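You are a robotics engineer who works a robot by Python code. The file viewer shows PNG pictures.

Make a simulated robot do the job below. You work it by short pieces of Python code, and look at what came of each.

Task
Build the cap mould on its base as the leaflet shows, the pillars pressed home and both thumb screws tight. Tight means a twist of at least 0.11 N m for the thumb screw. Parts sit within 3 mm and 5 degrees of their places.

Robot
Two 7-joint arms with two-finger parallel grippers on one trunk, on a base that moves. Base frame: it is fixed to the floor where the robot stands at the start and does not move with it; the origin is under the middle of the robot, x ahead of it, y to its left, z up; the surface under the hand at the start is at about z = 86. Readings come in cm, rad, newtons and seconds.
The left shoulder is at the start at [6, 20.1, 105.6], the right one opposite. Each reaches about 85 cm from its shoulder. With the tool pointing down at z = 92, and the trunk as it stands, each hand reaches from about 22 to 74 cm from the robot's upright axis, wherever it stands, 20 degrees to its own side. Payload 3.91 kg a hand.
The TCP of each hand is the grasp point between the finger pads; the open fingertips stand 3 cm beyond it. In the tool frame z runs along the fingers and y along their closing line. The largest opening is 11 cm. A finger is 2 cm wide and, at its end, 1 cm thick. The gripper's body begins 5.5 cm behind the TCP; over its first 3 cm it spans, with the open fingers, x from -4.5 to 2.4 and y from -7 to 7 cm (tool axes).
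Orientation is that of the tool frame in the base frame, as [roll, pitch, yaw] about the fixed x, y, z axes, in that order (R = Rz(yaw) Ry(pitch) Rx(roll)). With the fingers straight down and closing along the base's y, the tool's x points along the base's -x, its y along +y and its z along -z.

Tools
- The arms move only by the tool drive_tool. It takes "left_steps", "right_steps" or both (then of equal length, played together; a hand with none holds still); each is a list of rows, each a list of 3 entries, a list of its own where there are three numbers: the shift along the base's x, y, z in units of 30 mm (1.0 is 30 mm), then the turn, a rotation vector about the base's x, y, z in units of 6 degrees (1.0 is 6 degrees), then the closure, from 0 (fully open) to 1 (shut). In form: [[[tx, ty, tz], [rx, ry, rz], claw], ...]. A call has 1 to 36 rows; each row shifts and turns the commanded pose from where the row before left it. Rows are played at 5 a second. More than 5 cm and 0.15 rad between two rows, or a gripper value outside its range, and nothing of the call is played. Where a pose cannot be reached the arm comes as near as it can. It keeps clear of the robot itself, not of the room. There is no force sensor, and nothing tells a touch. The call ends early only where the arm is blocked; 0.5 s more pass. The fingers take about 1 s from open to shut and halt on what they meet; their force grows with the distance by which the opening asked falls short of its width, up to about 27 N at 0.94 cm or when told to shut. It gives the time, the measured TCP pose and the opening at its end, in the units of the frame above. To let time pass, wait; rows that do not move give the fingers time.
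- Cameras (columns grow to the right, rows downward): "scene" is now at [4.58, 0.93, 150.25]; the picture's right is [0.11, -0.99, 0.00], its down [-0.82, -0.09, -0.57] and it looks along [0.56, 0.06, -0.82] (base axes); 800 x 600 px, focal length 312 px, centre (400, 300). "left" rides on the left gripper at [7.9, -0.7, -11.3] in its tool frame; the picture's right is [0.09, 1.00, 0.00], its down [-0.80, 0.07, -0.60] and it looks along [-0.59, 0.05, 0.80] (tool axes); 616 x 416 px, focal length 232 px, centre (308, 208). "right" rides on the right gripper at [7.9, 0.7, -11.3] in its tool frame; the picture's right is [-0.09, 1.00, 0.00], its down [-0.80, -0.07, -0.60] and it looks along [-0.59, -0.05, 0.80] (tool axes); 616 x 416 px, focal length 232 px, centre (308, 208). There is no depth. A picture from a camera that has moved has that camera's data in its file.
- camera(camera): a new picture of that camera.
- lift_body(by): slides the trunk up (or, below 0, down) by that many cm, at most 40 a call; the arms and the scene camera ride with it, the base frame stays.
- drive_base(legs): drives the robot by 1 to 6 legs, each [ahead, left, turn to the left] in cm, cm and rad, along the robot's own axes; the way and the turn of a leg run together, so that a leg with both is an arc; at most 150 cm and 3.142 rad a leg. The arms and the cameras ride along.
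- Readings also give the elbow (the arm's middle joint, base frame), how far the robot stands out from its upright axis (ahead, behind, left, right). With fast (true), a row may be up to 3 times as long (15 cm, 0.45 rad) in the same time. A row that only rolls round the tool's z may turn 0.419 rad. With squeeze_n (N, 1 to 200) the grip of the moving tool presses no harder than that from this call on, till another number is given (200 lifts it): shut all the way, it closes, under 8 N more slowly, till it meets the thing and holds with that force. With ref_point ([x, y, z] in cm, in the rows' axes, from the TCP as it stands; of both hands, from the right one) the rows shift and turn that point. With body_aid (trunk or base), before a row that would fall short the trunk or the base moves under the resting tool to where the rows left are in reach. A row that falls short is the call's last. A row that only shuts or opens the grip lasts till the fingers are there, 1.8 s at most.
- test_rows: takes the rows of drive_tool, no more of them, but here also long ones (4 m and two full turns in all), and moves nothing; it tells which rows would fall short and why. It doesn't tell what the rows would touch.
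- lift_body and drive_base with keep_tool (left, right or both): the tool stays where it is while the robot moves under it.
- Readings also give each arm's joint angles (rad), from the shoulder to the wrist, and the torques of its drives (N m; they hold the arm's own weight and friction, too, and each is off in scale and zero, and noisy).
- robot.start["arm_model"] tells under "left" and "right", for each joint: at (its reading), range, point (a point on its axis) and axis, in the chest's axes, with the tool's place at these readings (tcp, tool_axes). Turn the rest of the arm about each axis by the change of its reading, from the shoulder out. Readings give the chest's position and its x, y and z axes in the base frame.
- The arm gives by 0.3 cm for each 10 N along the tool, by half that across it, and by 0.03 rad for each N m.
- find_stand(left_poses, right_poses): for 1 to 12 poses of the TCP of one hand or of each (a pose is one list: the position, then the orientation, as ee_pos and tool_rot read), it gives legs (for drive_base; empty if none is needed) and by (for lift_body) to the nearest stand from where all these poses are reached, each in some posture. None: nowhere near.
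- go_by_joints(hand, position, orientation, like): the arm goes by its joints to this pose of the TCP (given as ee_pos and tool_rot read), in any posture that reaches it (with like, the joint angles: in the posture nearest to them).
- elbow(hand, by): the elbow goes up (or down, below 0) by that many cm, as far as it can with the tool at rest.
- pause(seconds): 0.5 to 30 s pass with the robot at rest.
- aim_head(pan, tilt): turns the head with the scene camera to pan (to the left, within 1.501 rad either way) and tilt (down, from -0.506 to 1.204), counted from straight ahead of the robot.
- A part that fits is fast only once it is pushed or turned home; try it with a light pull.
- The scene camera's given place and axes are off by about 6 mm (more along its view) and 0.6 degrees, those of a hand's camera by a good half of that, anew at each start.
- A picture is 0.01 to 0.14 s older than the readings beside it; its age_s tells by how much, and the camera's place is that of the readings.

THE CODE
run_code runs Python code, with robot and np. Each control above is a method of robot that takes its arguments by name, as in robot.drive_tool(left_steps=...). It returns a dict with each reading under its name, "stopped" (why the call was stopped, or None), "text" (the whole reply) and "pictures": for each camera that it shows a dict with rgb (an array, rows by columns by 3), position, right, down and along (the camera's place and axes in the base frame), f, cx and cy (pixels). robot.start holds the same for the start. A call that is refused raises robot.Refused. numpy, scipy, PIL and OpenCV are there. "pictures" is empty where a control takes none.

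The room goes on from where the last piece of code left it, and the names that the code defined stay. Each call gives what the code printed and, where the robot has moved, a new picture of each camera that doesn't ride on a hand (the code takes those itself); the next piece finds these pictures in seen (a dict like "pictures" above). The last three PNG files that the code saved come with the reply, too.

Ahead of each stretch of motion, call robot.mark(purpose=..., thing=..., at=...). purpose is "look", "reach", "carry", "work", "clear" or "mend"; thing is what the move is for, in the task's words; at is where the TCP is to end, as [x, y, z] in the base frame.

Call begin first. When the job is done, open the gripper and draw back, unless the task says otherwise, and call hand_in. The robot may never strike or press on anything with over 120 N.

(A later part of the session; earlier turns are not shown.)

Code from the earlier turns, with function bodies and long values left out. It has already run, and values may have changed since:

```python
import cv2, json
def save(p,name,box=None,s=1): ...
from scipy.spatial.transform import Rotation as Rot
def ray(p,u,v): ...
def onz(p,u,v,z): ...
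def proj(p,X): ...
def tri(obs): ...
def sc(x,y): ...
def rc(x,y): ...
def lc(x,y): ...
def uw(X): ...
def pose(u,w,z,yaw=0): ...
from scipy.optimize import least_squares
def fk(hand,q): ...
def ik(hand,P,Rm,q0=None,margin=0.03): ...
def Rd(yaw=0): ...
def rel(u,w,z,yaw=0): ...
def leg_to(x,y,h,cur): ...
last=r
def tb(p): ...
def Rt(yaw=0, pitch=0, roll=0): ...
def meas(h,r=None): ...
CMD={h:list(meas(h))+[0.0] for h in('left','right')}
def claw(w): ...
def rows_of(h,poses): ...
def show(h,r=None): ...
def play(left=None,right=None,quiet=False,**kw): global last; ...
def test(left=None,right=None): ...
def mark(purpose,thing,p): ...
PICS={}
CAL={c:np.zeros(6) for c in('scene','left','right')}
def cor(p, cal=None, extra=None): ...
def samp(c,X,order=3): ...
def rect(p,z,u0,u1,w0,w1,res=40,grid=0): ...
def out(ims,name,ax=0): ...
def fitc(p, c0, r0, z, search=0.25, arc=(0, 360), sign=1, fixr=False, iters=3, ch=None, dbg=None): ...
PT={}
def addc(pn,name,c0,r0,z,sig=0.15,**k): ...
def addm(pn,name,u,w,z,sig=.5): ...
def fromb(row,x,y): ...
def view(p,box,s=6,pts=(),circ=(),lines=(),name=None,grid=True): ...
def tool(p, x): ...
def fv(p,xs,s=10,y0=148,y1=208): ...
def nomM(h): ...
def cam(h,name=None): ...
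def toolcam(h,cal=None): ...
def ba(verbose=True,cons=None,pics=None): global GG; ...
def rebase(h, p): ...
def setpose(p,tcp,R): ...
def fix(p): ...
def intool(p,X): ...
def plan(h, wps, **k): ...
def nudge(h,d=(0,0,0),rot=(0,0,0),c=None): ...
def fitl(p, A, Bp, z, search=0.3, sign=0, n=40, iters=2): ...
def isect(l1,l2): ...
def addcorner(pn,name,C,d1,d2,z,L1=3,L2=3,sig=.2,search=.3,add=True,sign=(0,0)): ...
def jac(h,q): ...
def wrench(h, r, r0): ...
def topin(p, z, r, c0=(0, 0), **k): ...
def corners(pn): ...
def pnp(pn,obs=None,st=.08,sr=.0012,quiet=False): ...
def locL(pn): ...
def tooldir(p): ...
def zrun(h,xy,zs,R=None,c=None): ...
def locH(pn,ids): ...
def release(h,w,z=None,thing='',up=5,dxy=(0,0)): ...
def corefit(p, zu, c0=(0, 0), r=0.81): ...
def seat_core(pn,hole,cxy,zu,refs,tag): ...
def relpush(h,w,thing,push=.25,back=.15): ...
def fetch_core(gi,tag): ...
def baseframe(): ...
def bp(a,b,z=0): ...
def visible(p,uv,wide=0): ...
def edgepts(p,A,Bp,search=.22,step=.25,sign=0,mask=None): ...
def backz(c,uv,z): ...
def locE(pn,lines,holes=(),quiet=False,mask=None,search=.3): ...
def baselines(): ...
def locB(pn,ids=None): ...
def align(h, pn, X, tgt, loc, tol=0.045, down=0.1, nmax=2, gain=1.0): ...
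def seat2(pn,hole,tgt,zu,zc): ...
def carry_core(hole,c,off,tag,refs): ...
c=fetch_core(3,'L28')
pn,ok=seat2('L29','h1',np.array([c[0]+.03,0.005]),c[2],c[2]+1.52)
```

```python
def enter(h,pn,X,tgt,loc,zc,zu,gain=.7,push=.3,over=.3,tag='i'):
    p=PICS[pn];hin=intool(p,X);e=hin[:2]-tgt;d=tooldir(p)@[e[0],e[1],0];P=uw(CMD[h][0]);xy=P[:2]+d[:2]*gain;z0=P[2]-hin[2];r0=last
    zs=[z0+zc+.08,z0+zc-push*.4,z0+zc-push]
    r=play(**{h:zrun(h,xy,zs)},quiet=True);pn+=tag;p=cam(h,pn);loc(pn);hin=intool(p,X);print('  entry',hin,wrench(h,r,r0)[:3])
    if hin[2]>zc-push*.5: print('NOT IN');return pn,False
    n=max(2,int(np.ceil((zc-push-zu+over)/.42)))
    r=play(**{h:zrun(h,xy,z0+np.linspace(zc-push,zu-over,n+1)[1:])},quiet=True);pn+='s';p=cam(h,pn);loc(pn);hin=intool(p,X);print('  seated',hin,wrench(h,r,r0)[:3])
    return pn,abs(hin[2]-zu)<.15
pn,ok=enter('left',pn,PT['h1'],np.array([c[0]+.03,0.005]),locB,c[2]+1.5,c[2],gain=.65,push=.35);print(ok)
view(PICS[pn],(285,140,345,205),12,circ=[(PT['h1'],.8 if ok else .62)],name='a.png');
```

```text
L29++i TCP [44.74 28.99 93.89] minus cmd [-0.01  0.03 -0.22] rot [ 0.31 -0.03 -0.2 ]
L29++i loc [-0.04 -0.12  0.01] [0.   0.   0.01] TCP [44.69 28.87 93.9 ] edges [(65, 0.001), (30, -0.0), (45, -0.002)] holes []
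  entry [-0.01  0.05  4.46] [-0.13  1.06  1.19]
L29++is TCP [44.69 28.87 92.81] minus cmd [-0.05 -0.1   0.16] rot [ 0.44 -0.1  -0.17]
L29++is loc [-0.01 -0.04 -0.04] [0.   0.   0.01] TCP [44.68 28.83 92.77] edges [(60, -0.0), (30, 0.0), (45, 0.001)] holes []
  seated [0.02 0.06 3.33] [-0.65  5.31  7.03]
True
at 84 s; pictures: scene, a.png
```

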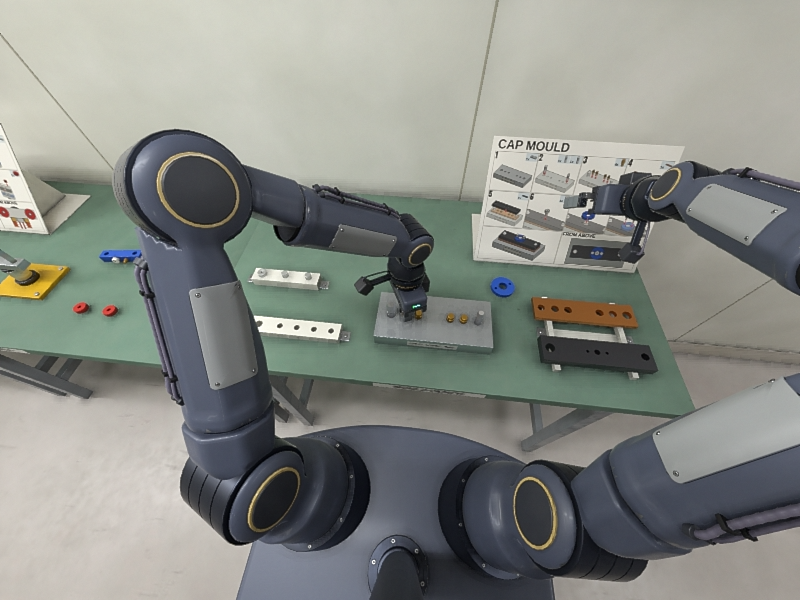

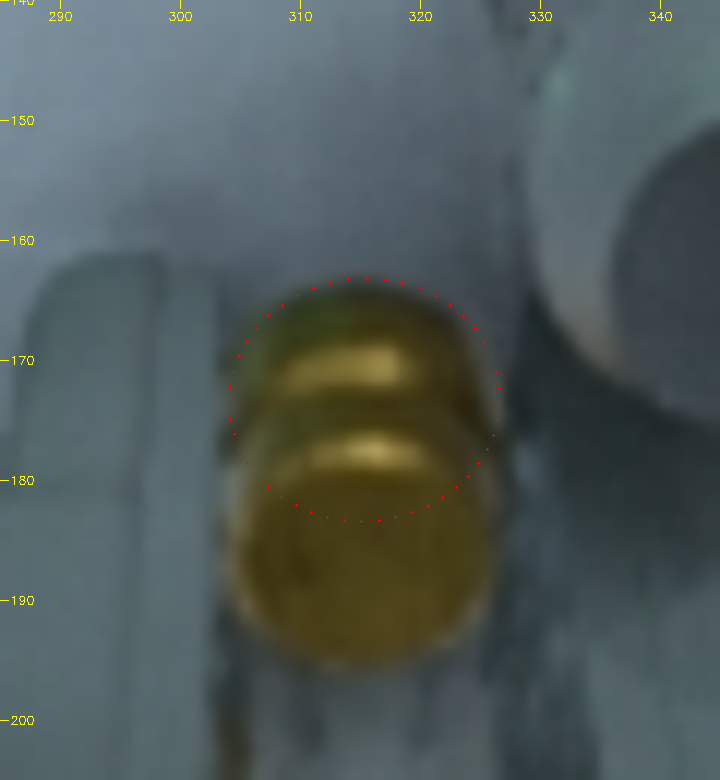

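```python
print(tri([(cor(PICS['L2']),407,212),(cor(PICS['R1']),1028/2,352/2),(cor(PICS['L1']),634/2,457/2),(cor(PICS['S1']),200+188/3,230+126/3)]))
OC=(PT['o0']+PT['o5'])/2;dO=PT['o0']-PT['o5'];yO=-np.degrees(np.arctan2(dO[0],dO[1]));print(OC,yO)
relpush('left',3.6*0+2.8,'core',push=0,back=.2)
P=uw(CMD['left'][0])
plL=plan('left',[(tb([P[0],P[1],99.3]),None,None),(tb([47,40,99.5]),None,claw(3.8)),(tb([54.4,65.8,97.5]),None,None)],v=3.6,blend=1.2)
plR=plan('right',[(tb([52,-12,102]),Rt(-75+yO,8),claw(8.)),(tb([OC[0],OC[1],95.5]),Rt(-90+yO),None)],v=3.5,blend=2)
if test(left=plL,right=plR):
    mark('reach','orange plate (right hand; the left draws back from the core to the bush)',tb([OC[0],OC[1],90.3]))
    play(left=plL,right=plR)
    p=cam('right','R3');save(p,'r.png',s=2)
    p=cam('left','L30');save(p,'l.png',s=2)
```

```text
(array([54.14, 66.18, 88.92]), [array([-0.7, -0.5]), array([0.1, 0.8]), array([-0. ,  0.2]), array([-0. ,  0.4])])
[ 50.76 -12.91  88.28] -0.6908740969077591
16 rows: every row is in reach
left t 89.7 uwz [54.48 65.61 97.43] err [ 0.08 -0.19 -0.07] roterr [ 0.21 -0.09 -0.1 ] open 3.83 
   q [0.375, 0.555, 0.105, 1.351, -0.424, 1.169, -1.265] tau [-4.92, -15.78, 2.04, -4.85, -0.06, -0.08, 0.08] stopped: None
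right t 89.7 uwz [ 50.81 -13.22  95.65] err [ 0.05 -0.31  0.15] roterr [ 0.17 -0.15 -0.2 ] open 7.96 
   q [-0.175, 0.581, -0.742, 1.532, 0.084, 0.998, 1.094] tau [-4.4, -10.79, -0.49, -5.69, 0.07, -0.02, -0.19] stopped: None
R3 TCP [ 50.71 -13.13  95.7 ] minus cmd [-0.05 -0.23  0.2 ] rot [ 0.17 -0.13 -0.15]
L30 TCP [54.44 65.62 97.41] minus cmd [ 0.04 -0.18 -0.09] rot [ 0.24 -0.1  -0.11]
at 90 s; pictures: scene, r.png, l.png
```

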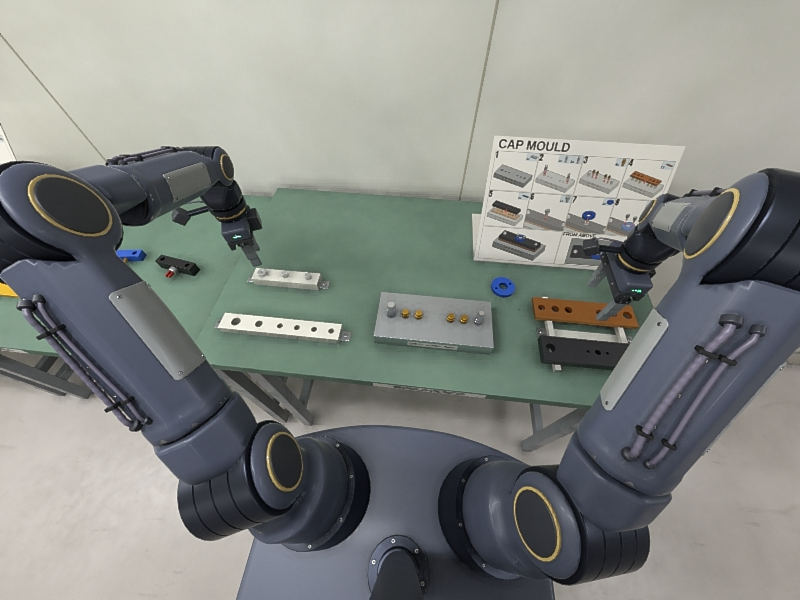

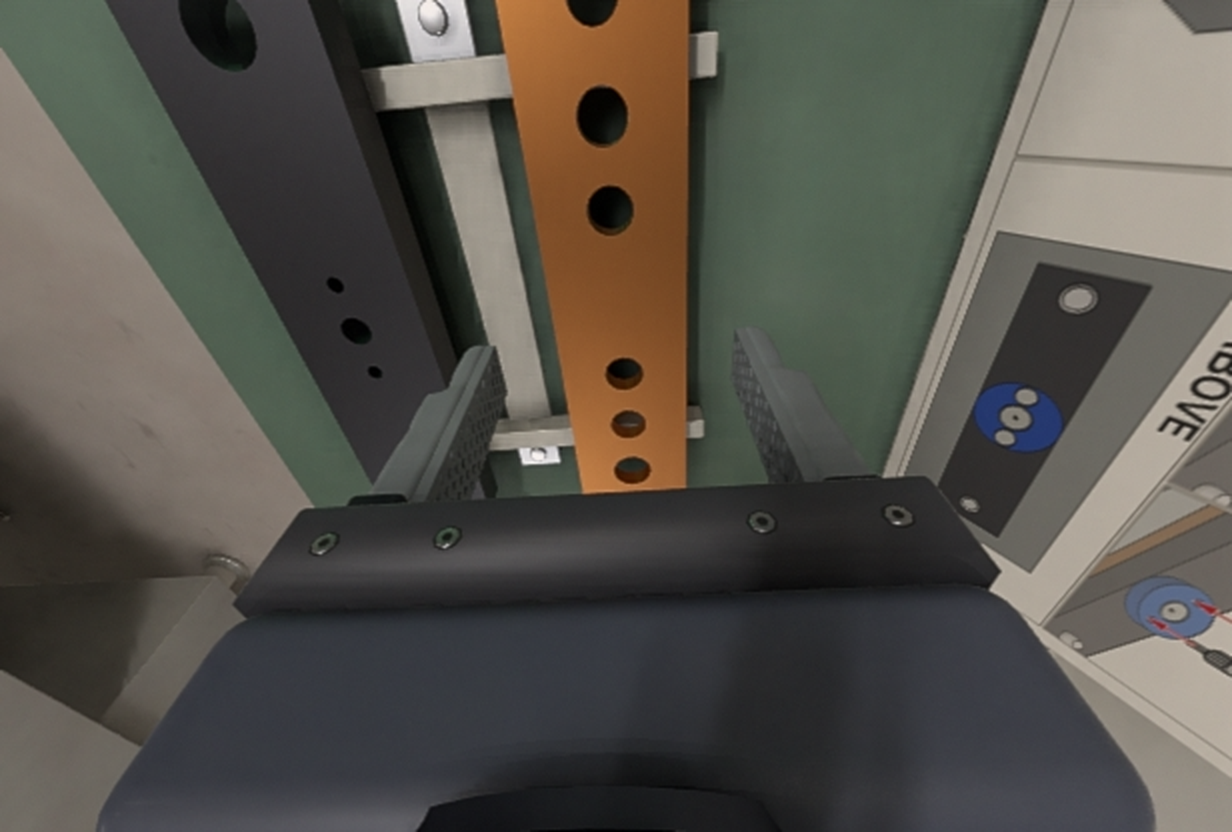

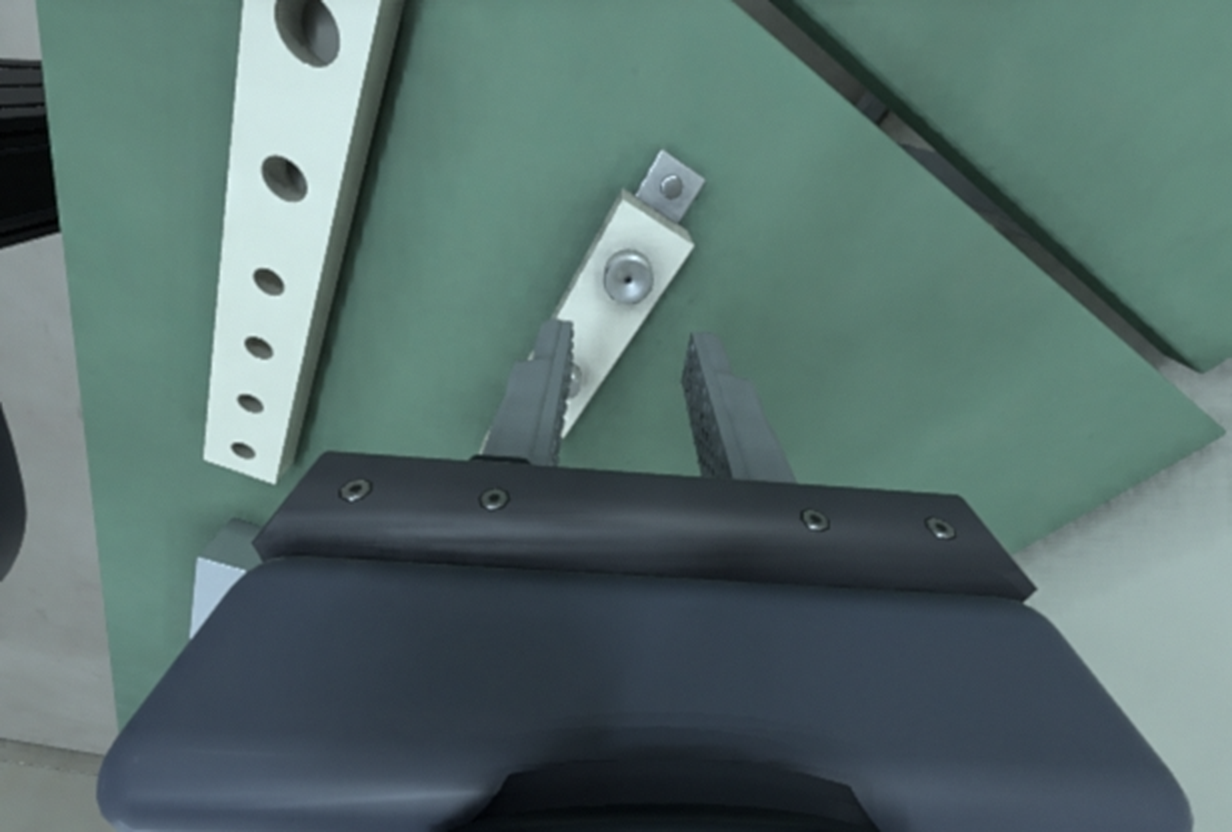

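```python
p=PICS['R3']
for i,r_ in zip(range(1,6),[.86,.86,.86,.86,1.0]): addc('R3','o%d'%i,PT['o%d'%i],r_,88.28,search=.3,sign=1,ch=[1,.3,-.5],sig=.15 if i<3 else .25)
for i,r_ in zip((1,2,3),(.3,.6,.3)): addc('R3','k%d'%i,PT['k%d'%i],r_,PT['k2'][2],search=.25,sig=.2)
addc('L30','b1',PT['b1'],.86,87.9,search=.25,sig=.15)
USE=[k for k in PICS if k in('S0','S1','S2','R0','R1','L0','L1','L2','L3','L5','L11','L13','L17','R3','L30')]
OLD={k:v.copy() for k,v in PT.items()};OLDCAL={k:v.copy() for k,v in CAL.items()}
ba('okh',pics=USE)
out([rect(p,PT['o2'][2],46,56,-25,-1,50,1),rect(p,PT['k2'][2],35,45,-25,-1,50,1)],'a.png')
```

```text
R3 o1 [50.9  -6.13 88.28] d=1.753 res 0.007
R3 o2 [50.88 -9.13 88.28] d=1.757 res 0.005
R3 o3 [ 50.79 -16.33  88.28] d=1.748 res 0.005
R3 o4 [ 50.75 -19.32  88.28] d=1.757 res 0.007
R3 o5 [ 50.71 -22.52  88.28] d=1.996 res 0.006
R3 k1 [ 39.88 -10.58  89.31] d=0.613 res 0.005
R3 k2 [ 39.85 -12.58  89.31] d=1.198 res 0.008
R3 k3 [ 39.83 -14.57  89.31] d=0.605 res 0.007
L30 b1 [40.11 62.37 87.9 ] d=1.710 res 0.008
GG [ 0.95  2.99  0.08  2.34 -6.39  4.58  2.52] finger res [[-0.0, -0.1], [0.1, 0.0], [0.2, -0.1], [-0.4, 0.2], [0.1, 0.4], [0.2, 0.0], [-0.3, 0.0], [0.0, 0.1], [0.2, -0.2], [0.1, -0.2], [0.4, -0.2]]
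scene [ 0.25  0.12 -0.36] [-0.13  0.18  0.14] sd [0.12 0.2  0.11] [0.16 0.09 0.06]
left [-0.44  0.11  0.07] [ 0.15 -0.06 -0.17] sd [0.02 0.06 0.09] [0.1  0.07 0.06]
right [-0.01 -0.28 -0.08] [-0.09  0.09 -0.55] sd [0.02 0.06 0.09] [0.1  0.06 0.05]
  L0 [-0.   -0.01  0.  ] [-0.    0.   -0.01] rms px 0.08 max 0.14
  L1 [-0.02 -0.01 -0.01] [-0.01  0.02  0.01] rms px 0.13 max 0.27
  L11 [0.02 0.02 0.01] [0.01 0.   0.  ] rms px 0.07 max 0.12
  L13 [-0.    0.05 -0.  ] [0.02 0.   0.01] rms px 0.04 max 0.09
  L17 [ 0. -0.  0.] [-0. -0. -0.] rms px 0.00 max 0.00
  L2 [ 0.07 -0.02  0.01] [-0.02 -0.02  0.01] rms px 0.15 max 0.38
  L3 [-0.01  0.01  0.01] [-0.   -0.    0.01] rms px 0.19 max 0.39
  L30 [-0.  0. -0.] [ 0.  0. -0.] rms px 0.00 max 0.00
  L5 [-0.04  0.03  0.  ] [0.01 0.02 0.  ] rms px 0.03 max 0.05
  R0 [ 0.07 -0.02 -0.06] [-0.   -0.02  0.01] rms px 0.10 max 0.32
  R1 [-0.03  0.01 -0.  ] [-0.02  0.01  0.02] rms px 0.08 max 0.25
  R3 [-0.03 -0.06  0.03] [-0.02  0.01 -0.01] rms px 0.02 max 0.04
  S0 [-0.  0.  0.] [ 0.01  0.   -0.01] rms px 0.06 max 0.15
  S1 [ 0.   -0.   -0.01] [ 0.    0.   -0.01] rms px 0.04 max 0.08
  S2 [-0.   -0.01  0.01] [-0.01 -0.    0.01] rms px 0.07 max 0.18
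h0 [44.77 32.09 89.43] [0.04 0.03 0.11]
h1 [44.74 28.9  89.43] [0.04 0.03 0.11]
h2 [44.71 25.89 89.43] [0.04 0.03 0.11]
h3 [44.62 18.68 89.43] [0.03 0.04 0.11]
h4 [44.58 15.69 89.43] [0.04 0.04 0.11]
h5 [44.55 12.49 89.43] [0.04 0.04 0.11]
k0 [39.87 -2.88 89.27] [0.05 0.06 0.11]
k1 [ 39.81 -10.7   89.27] [0.05 0.06 0.11]
k2 [ 39.79 -12.7   89.26] [0.05 0.06 0.11]
k3 [ 39.76 -14.69  89.27] [0.05 0.06 0.11]
k4 [ 39.68 -22.51  89.27] [0.06 0.08 0.11]
o0 [50.91 -3.03 88.27] [0.06 0.06 0.12]
o1 [50.87 -6.23 88.27] [0.05 0.05 0.12]
o2 [50.84 -9.23 88.27] [0.05 0.06 0.12]
o3 [ 50.76 -16.45  88.27] [0.05 0.07 0.12]
o4 [ 50.72 -19.44  88.27] [0.05 0.08 0.12]
o5 [ 50.68 -22.64  88.27] [0.06 0.08 0.12]
at 90 s; pictures: a.png
```

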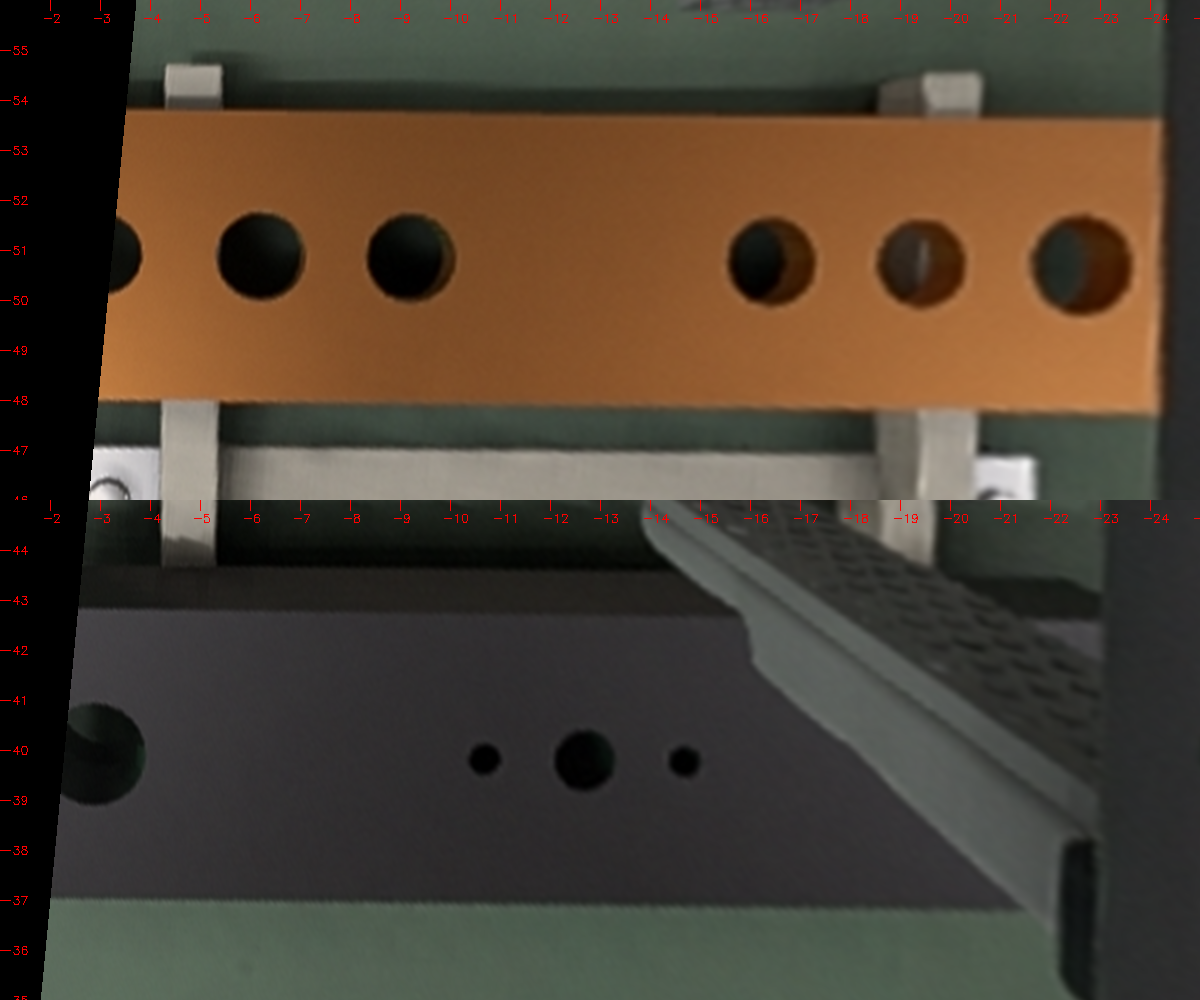

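```python
BC,E1,E2=baseframe();BH=[(PT['cFL']-BC)@E1,(PT['cBL']-BC)@E1,((PT['cFL']+PT['cBL'])/2-BC)@E2];print(BC,BH)
OC=(PT['o0']+PT['o5'])/2;dO=PT['o0']-PT['o5'];yO=-np.degrees(np.arctan2(dO[0],dO[1]));print(OC,yO)
CMD['right'][0]=CMD['right'][0]+tb([-.03,-.2,.17])
CMD['right'][1]=Rot.from_rotvec(np.radians(tb([.1,-.1,-.12]))).as_matrix()@CMD['right'][1]
g=[OC[0],OC[1],90.4]
mark('reach','orange plate',tb(g))
play(right=plan('right',[(tb(g),Rt(-90+yO),None)],v=2.2))
def plate_in_tool(pn,holes,width=5.8,z0=2.1,guess=(0,0,0),xr=(-4.5,8.3),quiet=False):
    # pose of a plate's top face in the tool frame from its holes (x along the plate, r) and long edges
    p=PICS[pn];tc=toolcam(p['cam']);tc['rgb']=p['rgb'];x=np.array([guess[0],guess[1],z0,0,0,guess[2]],float)
    F=np.diag([1,-1,-1.])  # plate frame: x along, z up
    def camin(x):
        R=Rot.from_rotvec(x[3:]).as_matrix()@F
        return dict(tc,position=R.T@(tc['position']-x[:3]),right=R.T@tc['right'],down=R.T@tc['down'],along=R.T@tc['along'])
    global cor
    _cor=cor
    try:
        for it in range(3):
            c=camin(x);cor=lambda p,cal=None,extra=None,c=c:c
            E=[(s*width/2,edgepts(p,np.array([xr[0],s*width/2,0]),np.array([xr[1],s*width/2,0]),.3 if it==0 else .12,mask=None)) for s in(-1,1)]
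            H=[]
            for hx,r_,*arc in holes:
                f=fitc(p,[hx,0],r_,0,search=.3 if it==0 else .12,sign=0,**(dict(arc=arc[0],fixr=True) if arc else {}))
                if f and f['rms']<.02: H.append((hx,f['uv'],f['r']))
            def ff(x):
                c=camin(x);r=[x[3:5]/.01,[(x[2]-z0)/.2]]
                for y,uv in E:
                    if len(uv): r.append((backz(c,uv,0)[:,1]-y)/(.012*np.sqrt(max(len(uv)/3,1))))
                for hx,uv,_ in H: r.append((proj(c,[hx,0,0])-uv)/.12)
                return np.concatenate(r)
            s=least_squares(ff,x,loss='soft_l1',f_scale=.5,x_scale=[.1]*3+[.003]*3);x=s.x
    finally: cor=_cor
    c=camin(x)
    if not quiet: print(pn,'plate in tool',x[:3],'deg',np.degrees(x[3:]),'edges',[(len(uv),round(float(np.median(backz(c,uv,0)[:,1]-y)),3)) for y,uv in E if len(uv)],'holes',[(hx,np.round(proj(c,[hx,0,0])-uv,2).tolist(),round(2*r_,3)) for hx,uv,r_ in H])
    return x
_visible=visible
def visible(p,uv,wide=0):
    if p['open']<5: return _visible(p,uv,wide)
    u,v=uv[...,0],uv[...,1];tc=toolcam(p['cam']);h=p['open']/2
    body=(v>(222+(u-160)*.066 if p['cam']=='left' else 248-(u-150)*.045))&(u>100)&(u<530)|(v>260)
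    m=np.zeros((416,616),np.uint8)
    for s in(-1,1):
        P=[[x,s*y,z] for x in(-1.1,1.1) for y,z in((h,3.05),(h+1.1,3.05),(h,-6),(h+2,-6),(h+1.9,.8))]
        cv2.fillConvexPoly(m,cv2.convexHull(proj(tc,P).astype(np.int32)),1)
    m=cv2.dilate(m,np.ones((9,9),np.uint8))
    return (u>6)&(u<610)&(v>5)&~body&(m[np.clip(v,0,415).astype(int),np.clip(u,0,615).astype(int)]==0)
p=cam('right','R4');save(p,'r.png',s=2)
OH=[(6.6,.875),(3.6,.875),(-3.6,.875)]
xo=plate_in_tool('R4',OH)
```

```text
[44.66 22.29 89.43] [np.float64(-5.977498237570181), np.float64(6.005492244380303), np.float64(13.001484565096408)]
[ 50.79 -12.83  88.27] -0.6616168224110504
right t 91.0 uwz [ 50.71 -12.65  90.31] err [-0.09  0.19 -0.09] roterr [-0.11  0.04  0.06] open 7.96 
   q [-0.115, 0.674, -0.698, 1.58, 0.126, 0.862, 1.068] tau [-4.47, -12.05, -0.64, -5.34, 0.12, -0.09, -0.17] stopped: None
R4 TCP [ 50.67 -12.72  90.3 ] minus cmd [-0.12  0.11 -0.1 ] rot [-0.05  0.04  0.14]
R4 plate in tool [-0.08  0.09  1.95] deg [0.06 0.11 0.05] edges [(52, -0.004), (52, 0.004)] holes [(6.6, [0.02, -0.09], np.float64(1.777)), (3.6, [-0.0, 0.05], np.float64(1.777)), (-3.6, [-0.0, 0.06], np.float64(1.761))]
at 91 s; pictures: scene, r.png
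```

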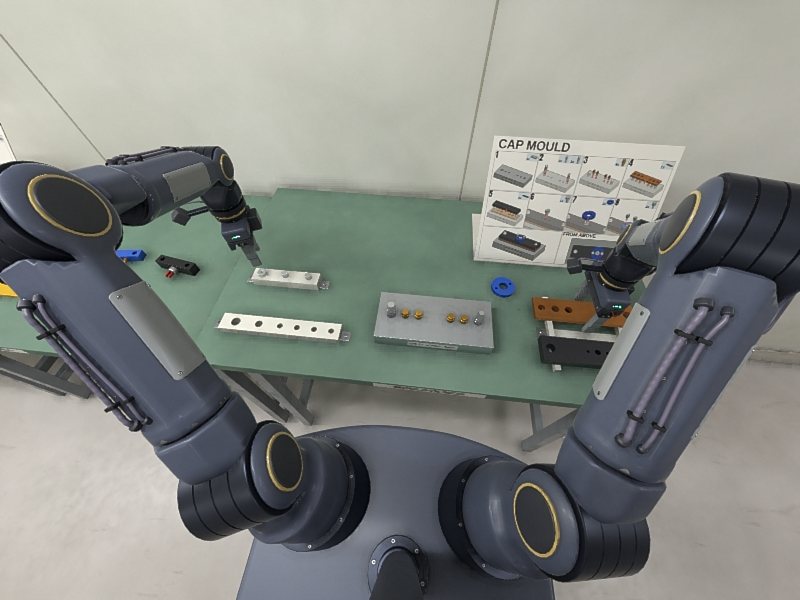

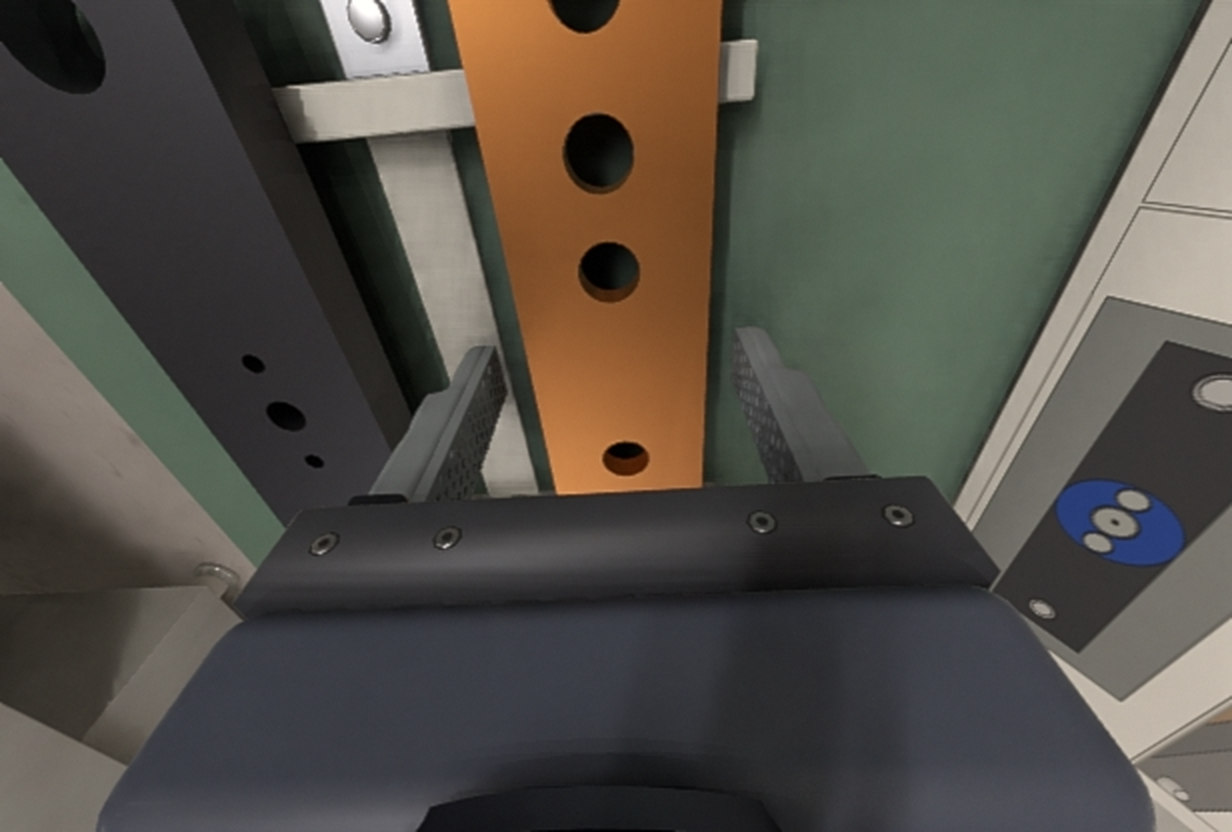

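```python
a=nudge('right',(0.08,-0.06,0.15))
play(right=[(a[0],a[1],1.0)])
p=cam('right','R5');xo=plate_in_tool('R5',OH);assert 5.4<p['open']<6
yB=-np.degrees(np.arctan2(E2[0],E2[1]));print(yB)
P=uw(CMD['right'][0]);r_before=last
pl=plan('right',[(tb(P+[0,0,5]),None,None),(tb([48.5,2,99.2]),Rt(0+yB),None),(tb([BC[0],BC[1],99.2]),Rt(90+yB),None),(tb([BC[0],BC[1],97.4]),None,None)],v=2.5,wv=.135,blend=1.2)
if test(right=pl):
    mark('carry','orange plate',tb([BC[0],BC[1],92.55]))
    r=play(right=pl);print(wrench('right',r,r_before))
    p=cam('right','R6');save(p,'r.png',s=2);xo=plate_in_tool('R6',OH)
```

```text
right t 92.2 uwz [ 50.78 -12.72  90.45] err [-0.1   0.17 -0.1 ] roterr [-0.11  0.04  0.06] open 5.8 
   q [-0.113, 0.674, -0.7, 1.576, 0.126, 0.866, 1.066] tau [-4.55, -12.2, -0.6, -5.49, 0.07, 0.01, -0.17] stopped: None
R5 TCP [ 50.82 -12.82  90.41] minus cmd [-0.06  0.08 -0.14] rot [-0.1   0.03  0.04]
R5 plate in tool [ 0.05 -0.    2.06] deg [-0.04  0.13  0.05] edges [(33, -0.007), (35, 0.003)] holes [(6.6, [0.01, -0.05], np.float64(1.78)), (3.6, [0.03, 0.02], np.float64(1.781)), (-3.6, [-0.0, 0.05], np.float64(1.763))]
-0.6291863323486934
28 rows: every row is in reach
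right t 99.0 uwz [44.64 22.19 97.19] err [-0.01 -0.1  -0.21] roterr [-0.11  0.09 -0.34] open 5.8 
   q [-0.466, 0.585, 0.058, 1.782, -0.405, 0.993, -0.78] tau [-4.46, -14.4, 3.06, -8.15, 0.04, 0.09, -0.23] stopped: None
[-4.76 -1.68 -8.93 -1.04 -2.05 -0.89]
R6 TCP [44.63 22.26 97.26] minus cmd [-0.03 -0.03 -0.14] rot [-0.05  0.04 -0.31]
R6 plate in tool [ 0.04 -0.01  2.1 ] deg [-0.25 -0.09  0.06] edges [(33, 0.0), (35, -0.004)] holes [(6.6, [-0.01, 0.05], np.float64(1.796)), (3.6, [0.03, -0.08], np.float64(1.796)), (-3.6, [0.02, -0.01], np.float64(1.766))]
at 99 s; pictures: scene, r.png
```

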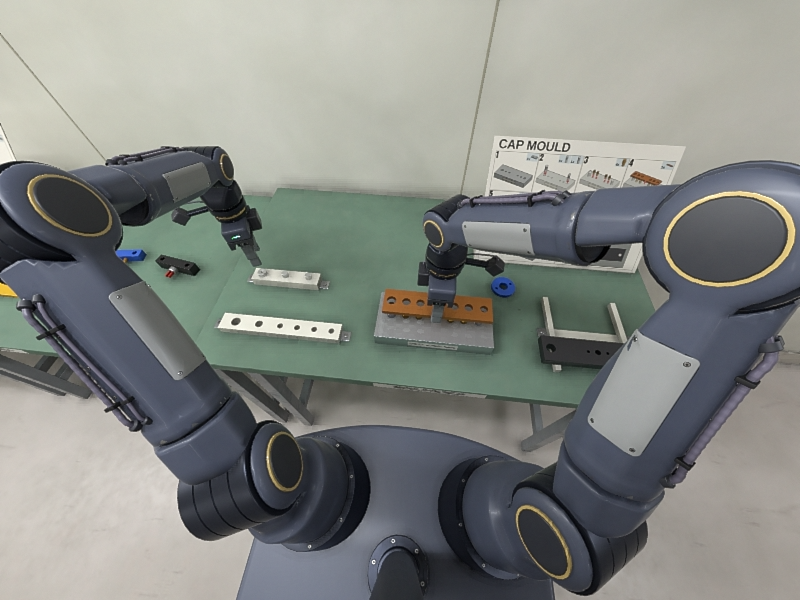

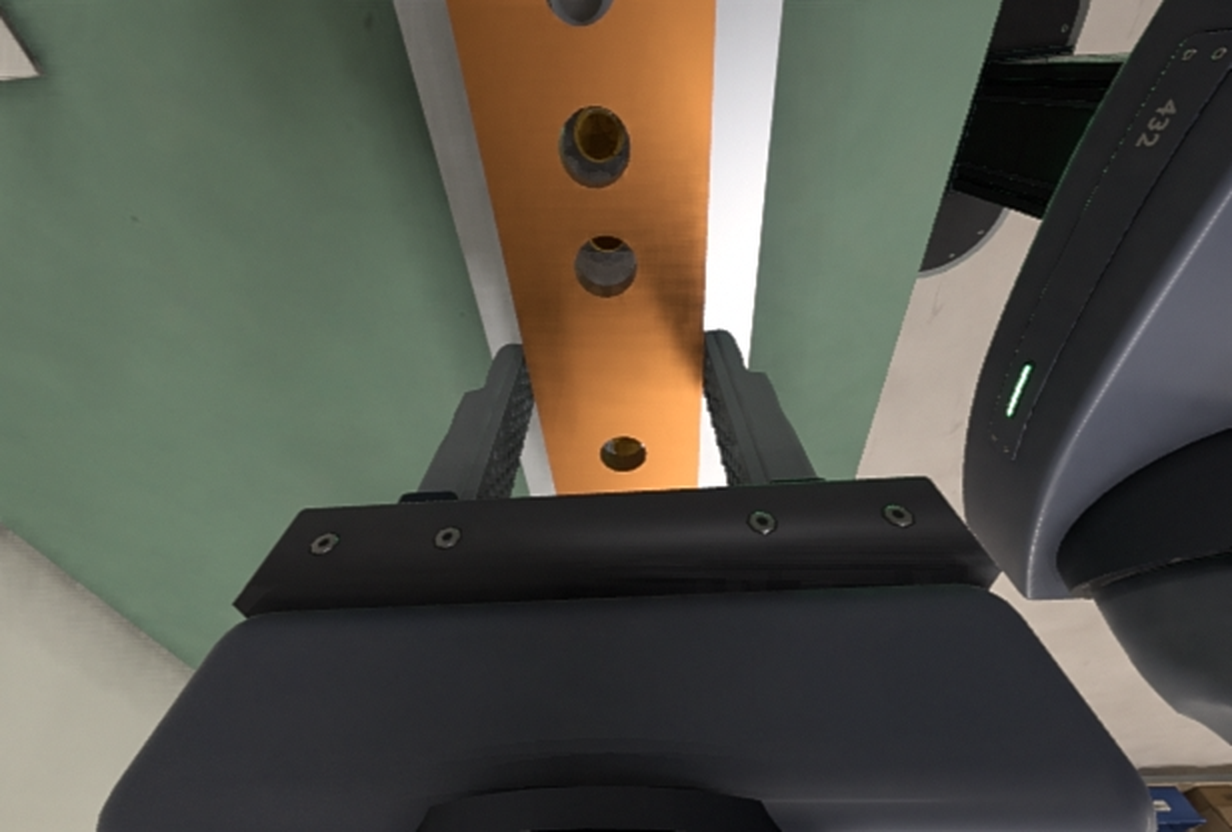

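```python
def plate_world(p,x):
    R=tooldir(p)@Rot.from_rotvec(x[3:]).as_matrix();c=tool(p,x[:3]);ax=R[:,0]
    ends=[c+ax*9.8,c-ax*9.8];ends.sort(key=lambda e:-e[1])
    yaw=np.degrees(np.arctan2(ends[0][0]-ends[1][0],ends[0][1]-ends[1][1])-np.arctan2(E2[0],E2[1]))
    print(' plate centre',c,'minus mould',c-BC,'needs yaw %.2f'%yaw,'left end',ends[0]-PT['h0'],'right end',ends[1]-PT['h5'],'normal',R[:,2])
    return c,yaw,ends
def notplate(p,x):
    def m(base,uv):
        Y=backz(toolcam(p['cam']),uv,x[2]);return np.abs(Y[:,1])>3.15
    return m
p=PICS['R6'];locE('R6',baselines()[:2],mask=notplate(p,xo))
f=fitc(p,PT['h4'],.68,91.05,sign=1,search=.2);print('core top',f['c']-PT['h4'],f['r'],f['rms'])
c_,yaw,ends=plate_world(p,xo)
view(p,(260,0,350,160),7,circ=[(PT['h4']+[0,0,1.62],.7),(PT['h3']+[0,0,1.62],.7),(PT['h5']+[0,0,4.06],.54),(PT['h5']+[0,0,3.2],.78)],name='a.png');
```

```text
R6 loc [ 0.   -0.    0.02] [ 0.   -0.   -0.01] TCP [44.64 22.26 97.28] edges [(42, -0.001), (44, 0.001)] holes []
core top [-0.06 -0.04  1.62] 0.7222221336360768 0.023412090634776006
 plate centre [44.64 22.21 95.18] minus mould [-0.02 -0.08  5.74] needs yaw 0.38 left end [ 0.05 -0.08  5.75] right end [-0.08 -0.07  5.74] normal [-0.01  0.   -1.  ]
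at 99 s; pictures: a.png
```

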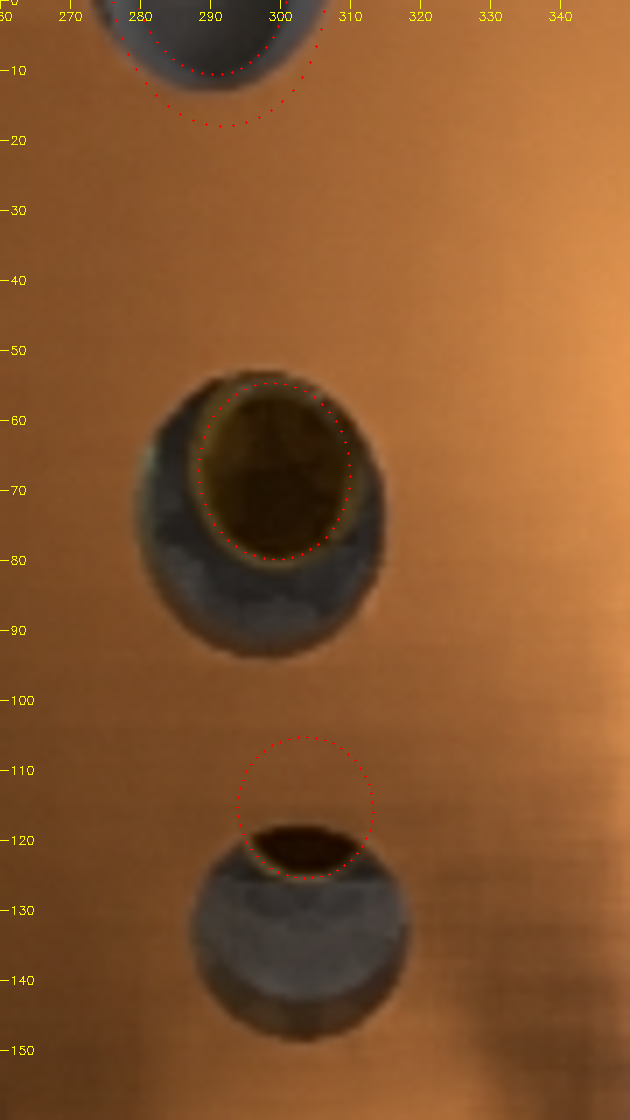

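```python
Rn=nudge('right',rot=(0,0,.36))[1];P=uw(CMD['right'][0]);xy=P[:2]+[.02,.07];dz=P[2]-97.28;r0=last
r=play(right=zrun('right',xy,np.array([97.,96.6,96.2,95.8,95.4])+dz,R=Rn));print(wrench('right',r,r0))
p=cam('right','R7');xo=plate_in_tool('R7',OH);locE('R7',baselines()[:2],mask=notplate(p,xo));c_,yaw,ends=plate_world(p,xo)
if c_[2]<93.45 and abs(ends[0][2]-ends[1][2])<.25:
    r=play(right=zrun('right',xy,np.array([94.9,94.4,94.,93.6])+dz,R=Rn));print(wrench('right',r,r0))
    p=cam('right','R8');xo=plate_in_tool('R8',OH);locE('R8',baselines()[:2],mask=notplate(p,xo));c_,yaw,ends=plate_world(p,xo)
save(p,'r.png',s=2)
```

```text
right t 100.3 uwz [44.76 22.47 95.45] err [ 0.08  0.11 -0.07] roterr [-0.17  0.44 -0.41] open 5.8 
   q [-0.456, 0.625, 0.052, 1.791, -0.417, 0.949, -0.78] tau [-4.14, -14.76, 2.44, -8.33, -0.47, -0.45, -0.31] stopped: None
[ 0.22  1.69  1.52 -0.24  0.89 -0.03]
R7 TCP [44.74 22.42 95.46] minus cmd [ 0.06  0.06 -0.06] rot [-0.17  0.42 -0.35]
R7 plate in tool [ 0.04 -0.01  2.1 ] deg [-0.21 -0.03  0.06] edges [(33, 0.001), (35, -0.003)] holes [(6.6, [-0.01, 0.05], np.float64(1.794)), (3.6, [0.04, -0.07], np.float64(1.795)), (-3.6, [0.01, -0.01], np.float64(1.764))]
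R7 loc [-0.01  0.   -0.06] [-0.    0.   -0.01] TCP [44.73 22.41 95.41] edges [(40, -0.0), (42, 0.001)] holes []
 plate centre [44.72 22.36 93.31] minus mould [0.06 0.08 3.87] needs yaw 0.06 left end [0.07 0.07 3.85] right end [0.05 0.08 3.9 ] normal [-0.01 -0.   -1.  ]
right t 101.4 uwz [44.66 22.42 93.78] err [-0.02  0.06  0.06] roterr [-0.34  0.21 -0.47] open 5.8 
   q [-0.454, 0.656, 0.042, 1.806, -0.433, 0.902, -0.766] tau [-5.17, -14.14, 2.88, -8.24, -0.3, -0.78, -0.25] stopped: None
[ 1.22 -1.15  3.03  0.2   1.38  0.13]
R8 TCP [44.69 22.44 93.78] minus cmd [0.01 0.08 0.06] rot [-0.28  0.27 -0.35]
R8 plate in tool [ 0.05 -0.    2.1 ] deg [-0.02  0.11  0.04] edges [(33, 0.0), (35, -0.001)] holes [(6.6, [-0.02, 0.02], np.float64(1.788)), (3.6, [0.01, -0.02], np.float64(1.786)), (-3.6, [0.01, -0.01], np.float64(1.772))]
R8 loc [ 0.03 -0.   -0.03] [ 0.   -0.   -0.01] TCP [44.72 22.44 93.75] edges [(38, -0.002), (39, -0.0)] holes []
 plate centre [44.71 22.38 91.66] minus mould [0.05 0.1  2.22] needs yaw 0.04 left end [0.06 0.09 2.16] right end [0.04 0.1  2.29] normal [-0.01 -0.01 -1.  ]
at 101 s; pictures: scene, r.png
```

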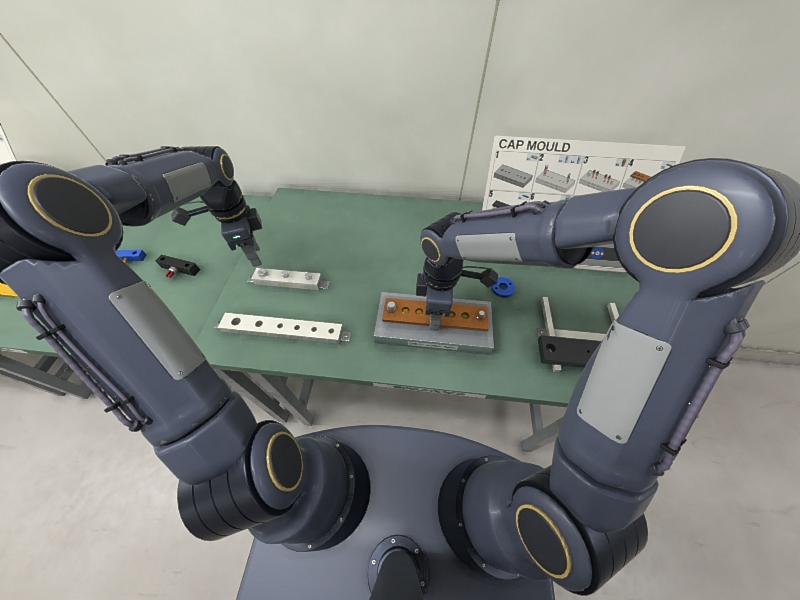

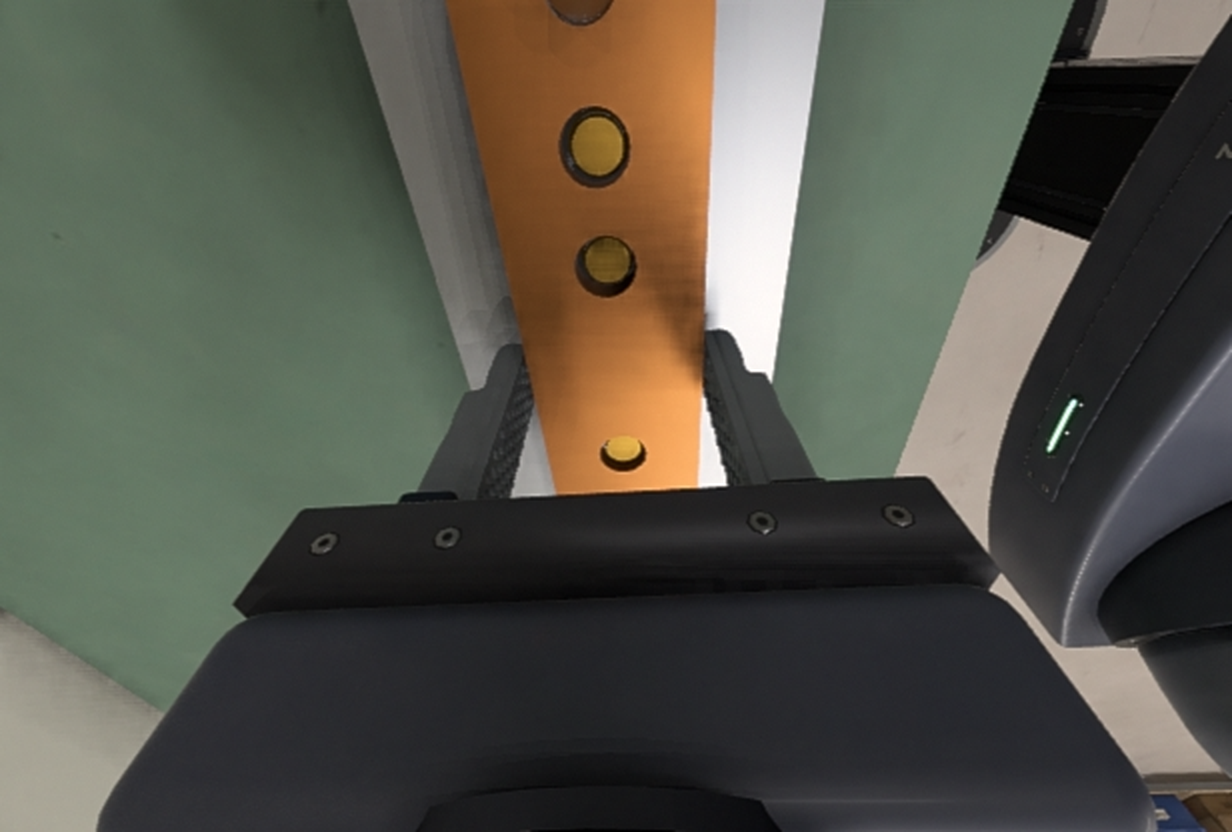

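```python
Rn=nudge('right',rot=(.25,-.2,0))[1];xy=xy+[-.03,-.06]
r=play(right=zrun('right',xy,np.array([93.2,92.8,92.5,92.25])+dz,R=Rn));print(wrench('right',r,r0))
p=cam('right','R9');xo=plate_in_tool('R9',OH);locE('R9',baselines()[:2],mask=notplate(p,xo));c_,yaw,ends=plate_world(p,xo)
save(p,'r.png',s=2)
```

```text
right t 102.4 uwz [44.8  22.4  92.66] err [0.15 0.11 0.29] roterr [-0.02  0.05 -0.3 ] open 5.8 
   q [-0.445, 0.674, 0.037, 1.824, -0.443, 0.855, -0.763] tau [-4.25, -12.25, 1.92, -6.26, -0.5, -0.39, -0.36] stopped: None
[3.43 1.05 8.25 0.19 1.74 0.05]
R9 TCP [44.77 22.38 92.63] minus cmd [0.12 0.08 0.26] rot [-0.06  0.06 -0.29]
R9 plate in tool [-0.18  0.    2.11] deg [0.34 0.25 0.07] edges [(34, 0.001), (35, 0.003)] holes [(3.6, [-0.09, 0.0], np.float64(1.548))]
R9 loc [-0.08  0.   -0.05] [-0.01  0.   -0.  ] TCP [44.69 22.37 92.58] edges [(36, -0.001), (38, 0.001)] holes []
 plate centre [44.7  22.56 90.47] minus mould [0.04 0.28 1.03] needs yaw -0.00 left end [0.04 0.27 1.02] right end [0.04 0.28 1.04] normal [ 0.01 -0.   -1.  ]
at 102 s; pictures: scene, r.png
```

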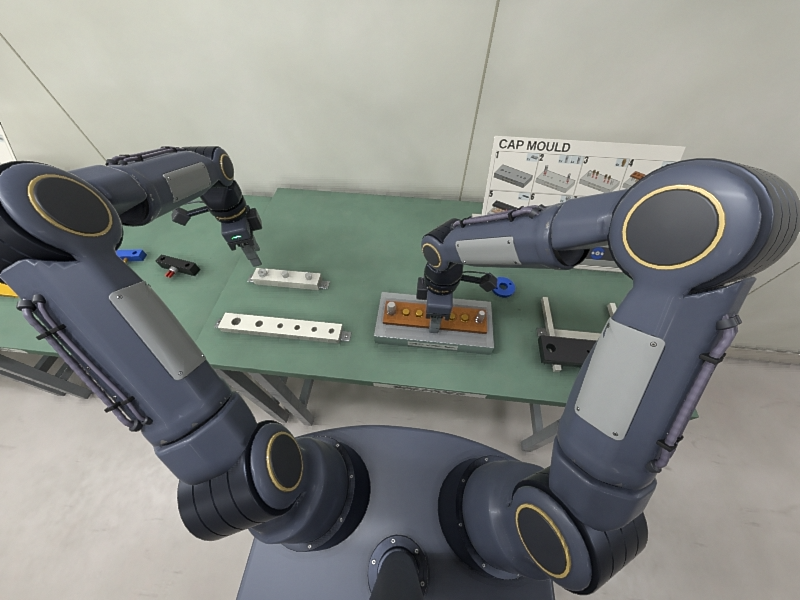

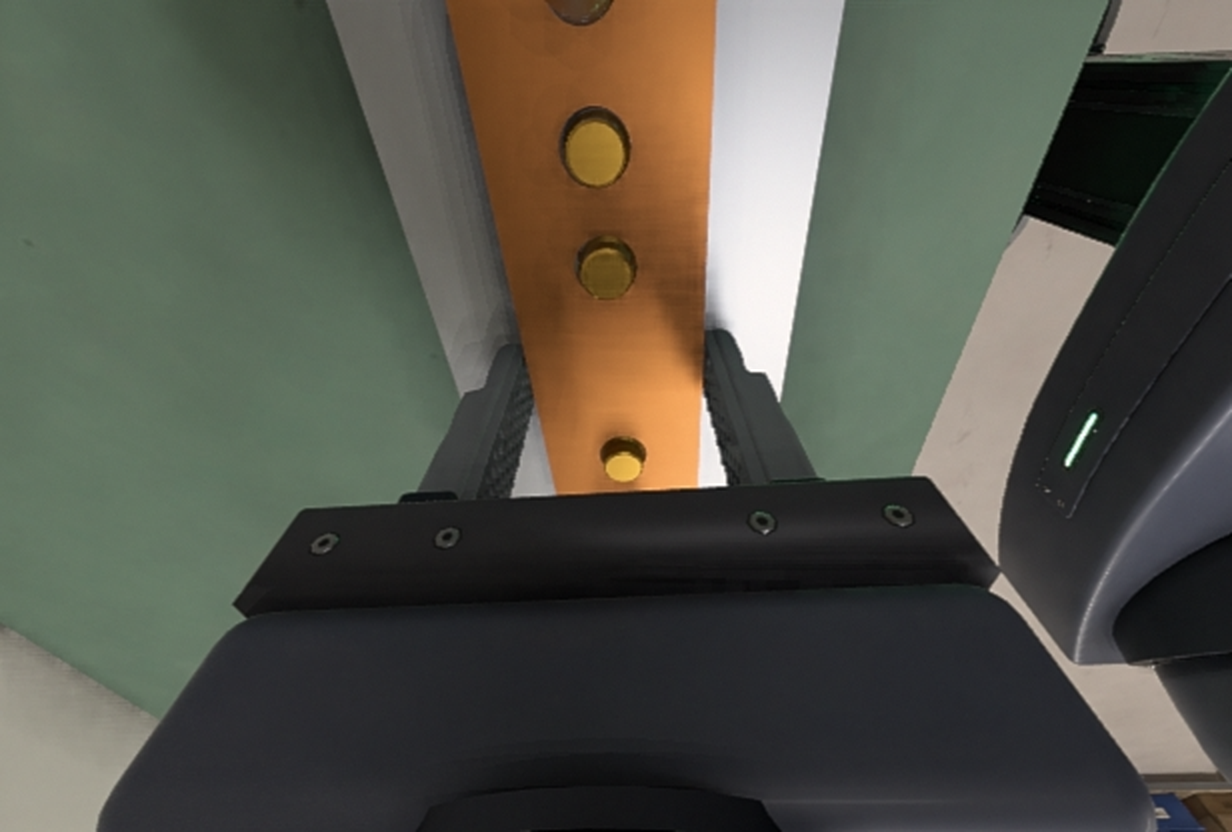

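```python
relpush('right',8.,'orange plate',push=0,back=.25)
KC=(PT['k0']+PT['k4'])/2;dK=PT['k0']-PT['k4'];yK=-np.degrees(np.arctan2(dK[0],dK[1]));print(KC,yK,PT['k2'])
P=uw(CMD['right'][0]);g=[KC[0]+.03,KC[1]-.03,90.5]
pl=plan('right',[(tb([P[0],P[1],99.]),None,None),(tb([42,2,98.5]),None,None),(tb([g[0],g[1],96.5]),Rt(90+yK+.3),None),(tb(g),None,None)],v=3.8,blend=1.5)
KH=[(2.,.3),(0,.6),(-2.,.3)]
if test(right=pl):
    mark('reach','black plate',tb(g));play(right=pl)
    p=cam('right','R10');save(p,'r.png',s=2);xk=plate_in_tool('R10',KH,z0=1.15)
```

```text
[ 39.77 -12.69  89.27] -0.575122107029551 [ 39.79 -12.7   89.26]
15 rows: every row is in reach
right t 107.7 uwz [ 39.93 -12.51  90.45] err [ 0.12  0.21 -0.05] roterr [ 0.29 -0.32  0.05] open 7.97 
   q [0.255, 0.337, -0.25, 1.965, -0.344, 0.707, -1.806] tau [-2.14, -9.83, 1.53, -4.37, 0.13, 0.05, -0.23] stopped: None
R10 TCP [ 39.82 -12.47  90.41] minus cmd [ 0.02  0.25 -0.09] rot [ 0.22 -0.29  0.08]
R10 plate in tool [0.1  0.03 1.08] deg [-0.18  0.    0.33] edges [(50, -0.001), (50, -0.003)] holes [(2.0, [-0.01, -0.0], np.float64(0.63)), (0, [0.04, -0.0], np.float64(1.206)), (-2.0, [0.03, 0.0], np.float64(0.619))]
at 108 s; pictures: scene, r.png
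```

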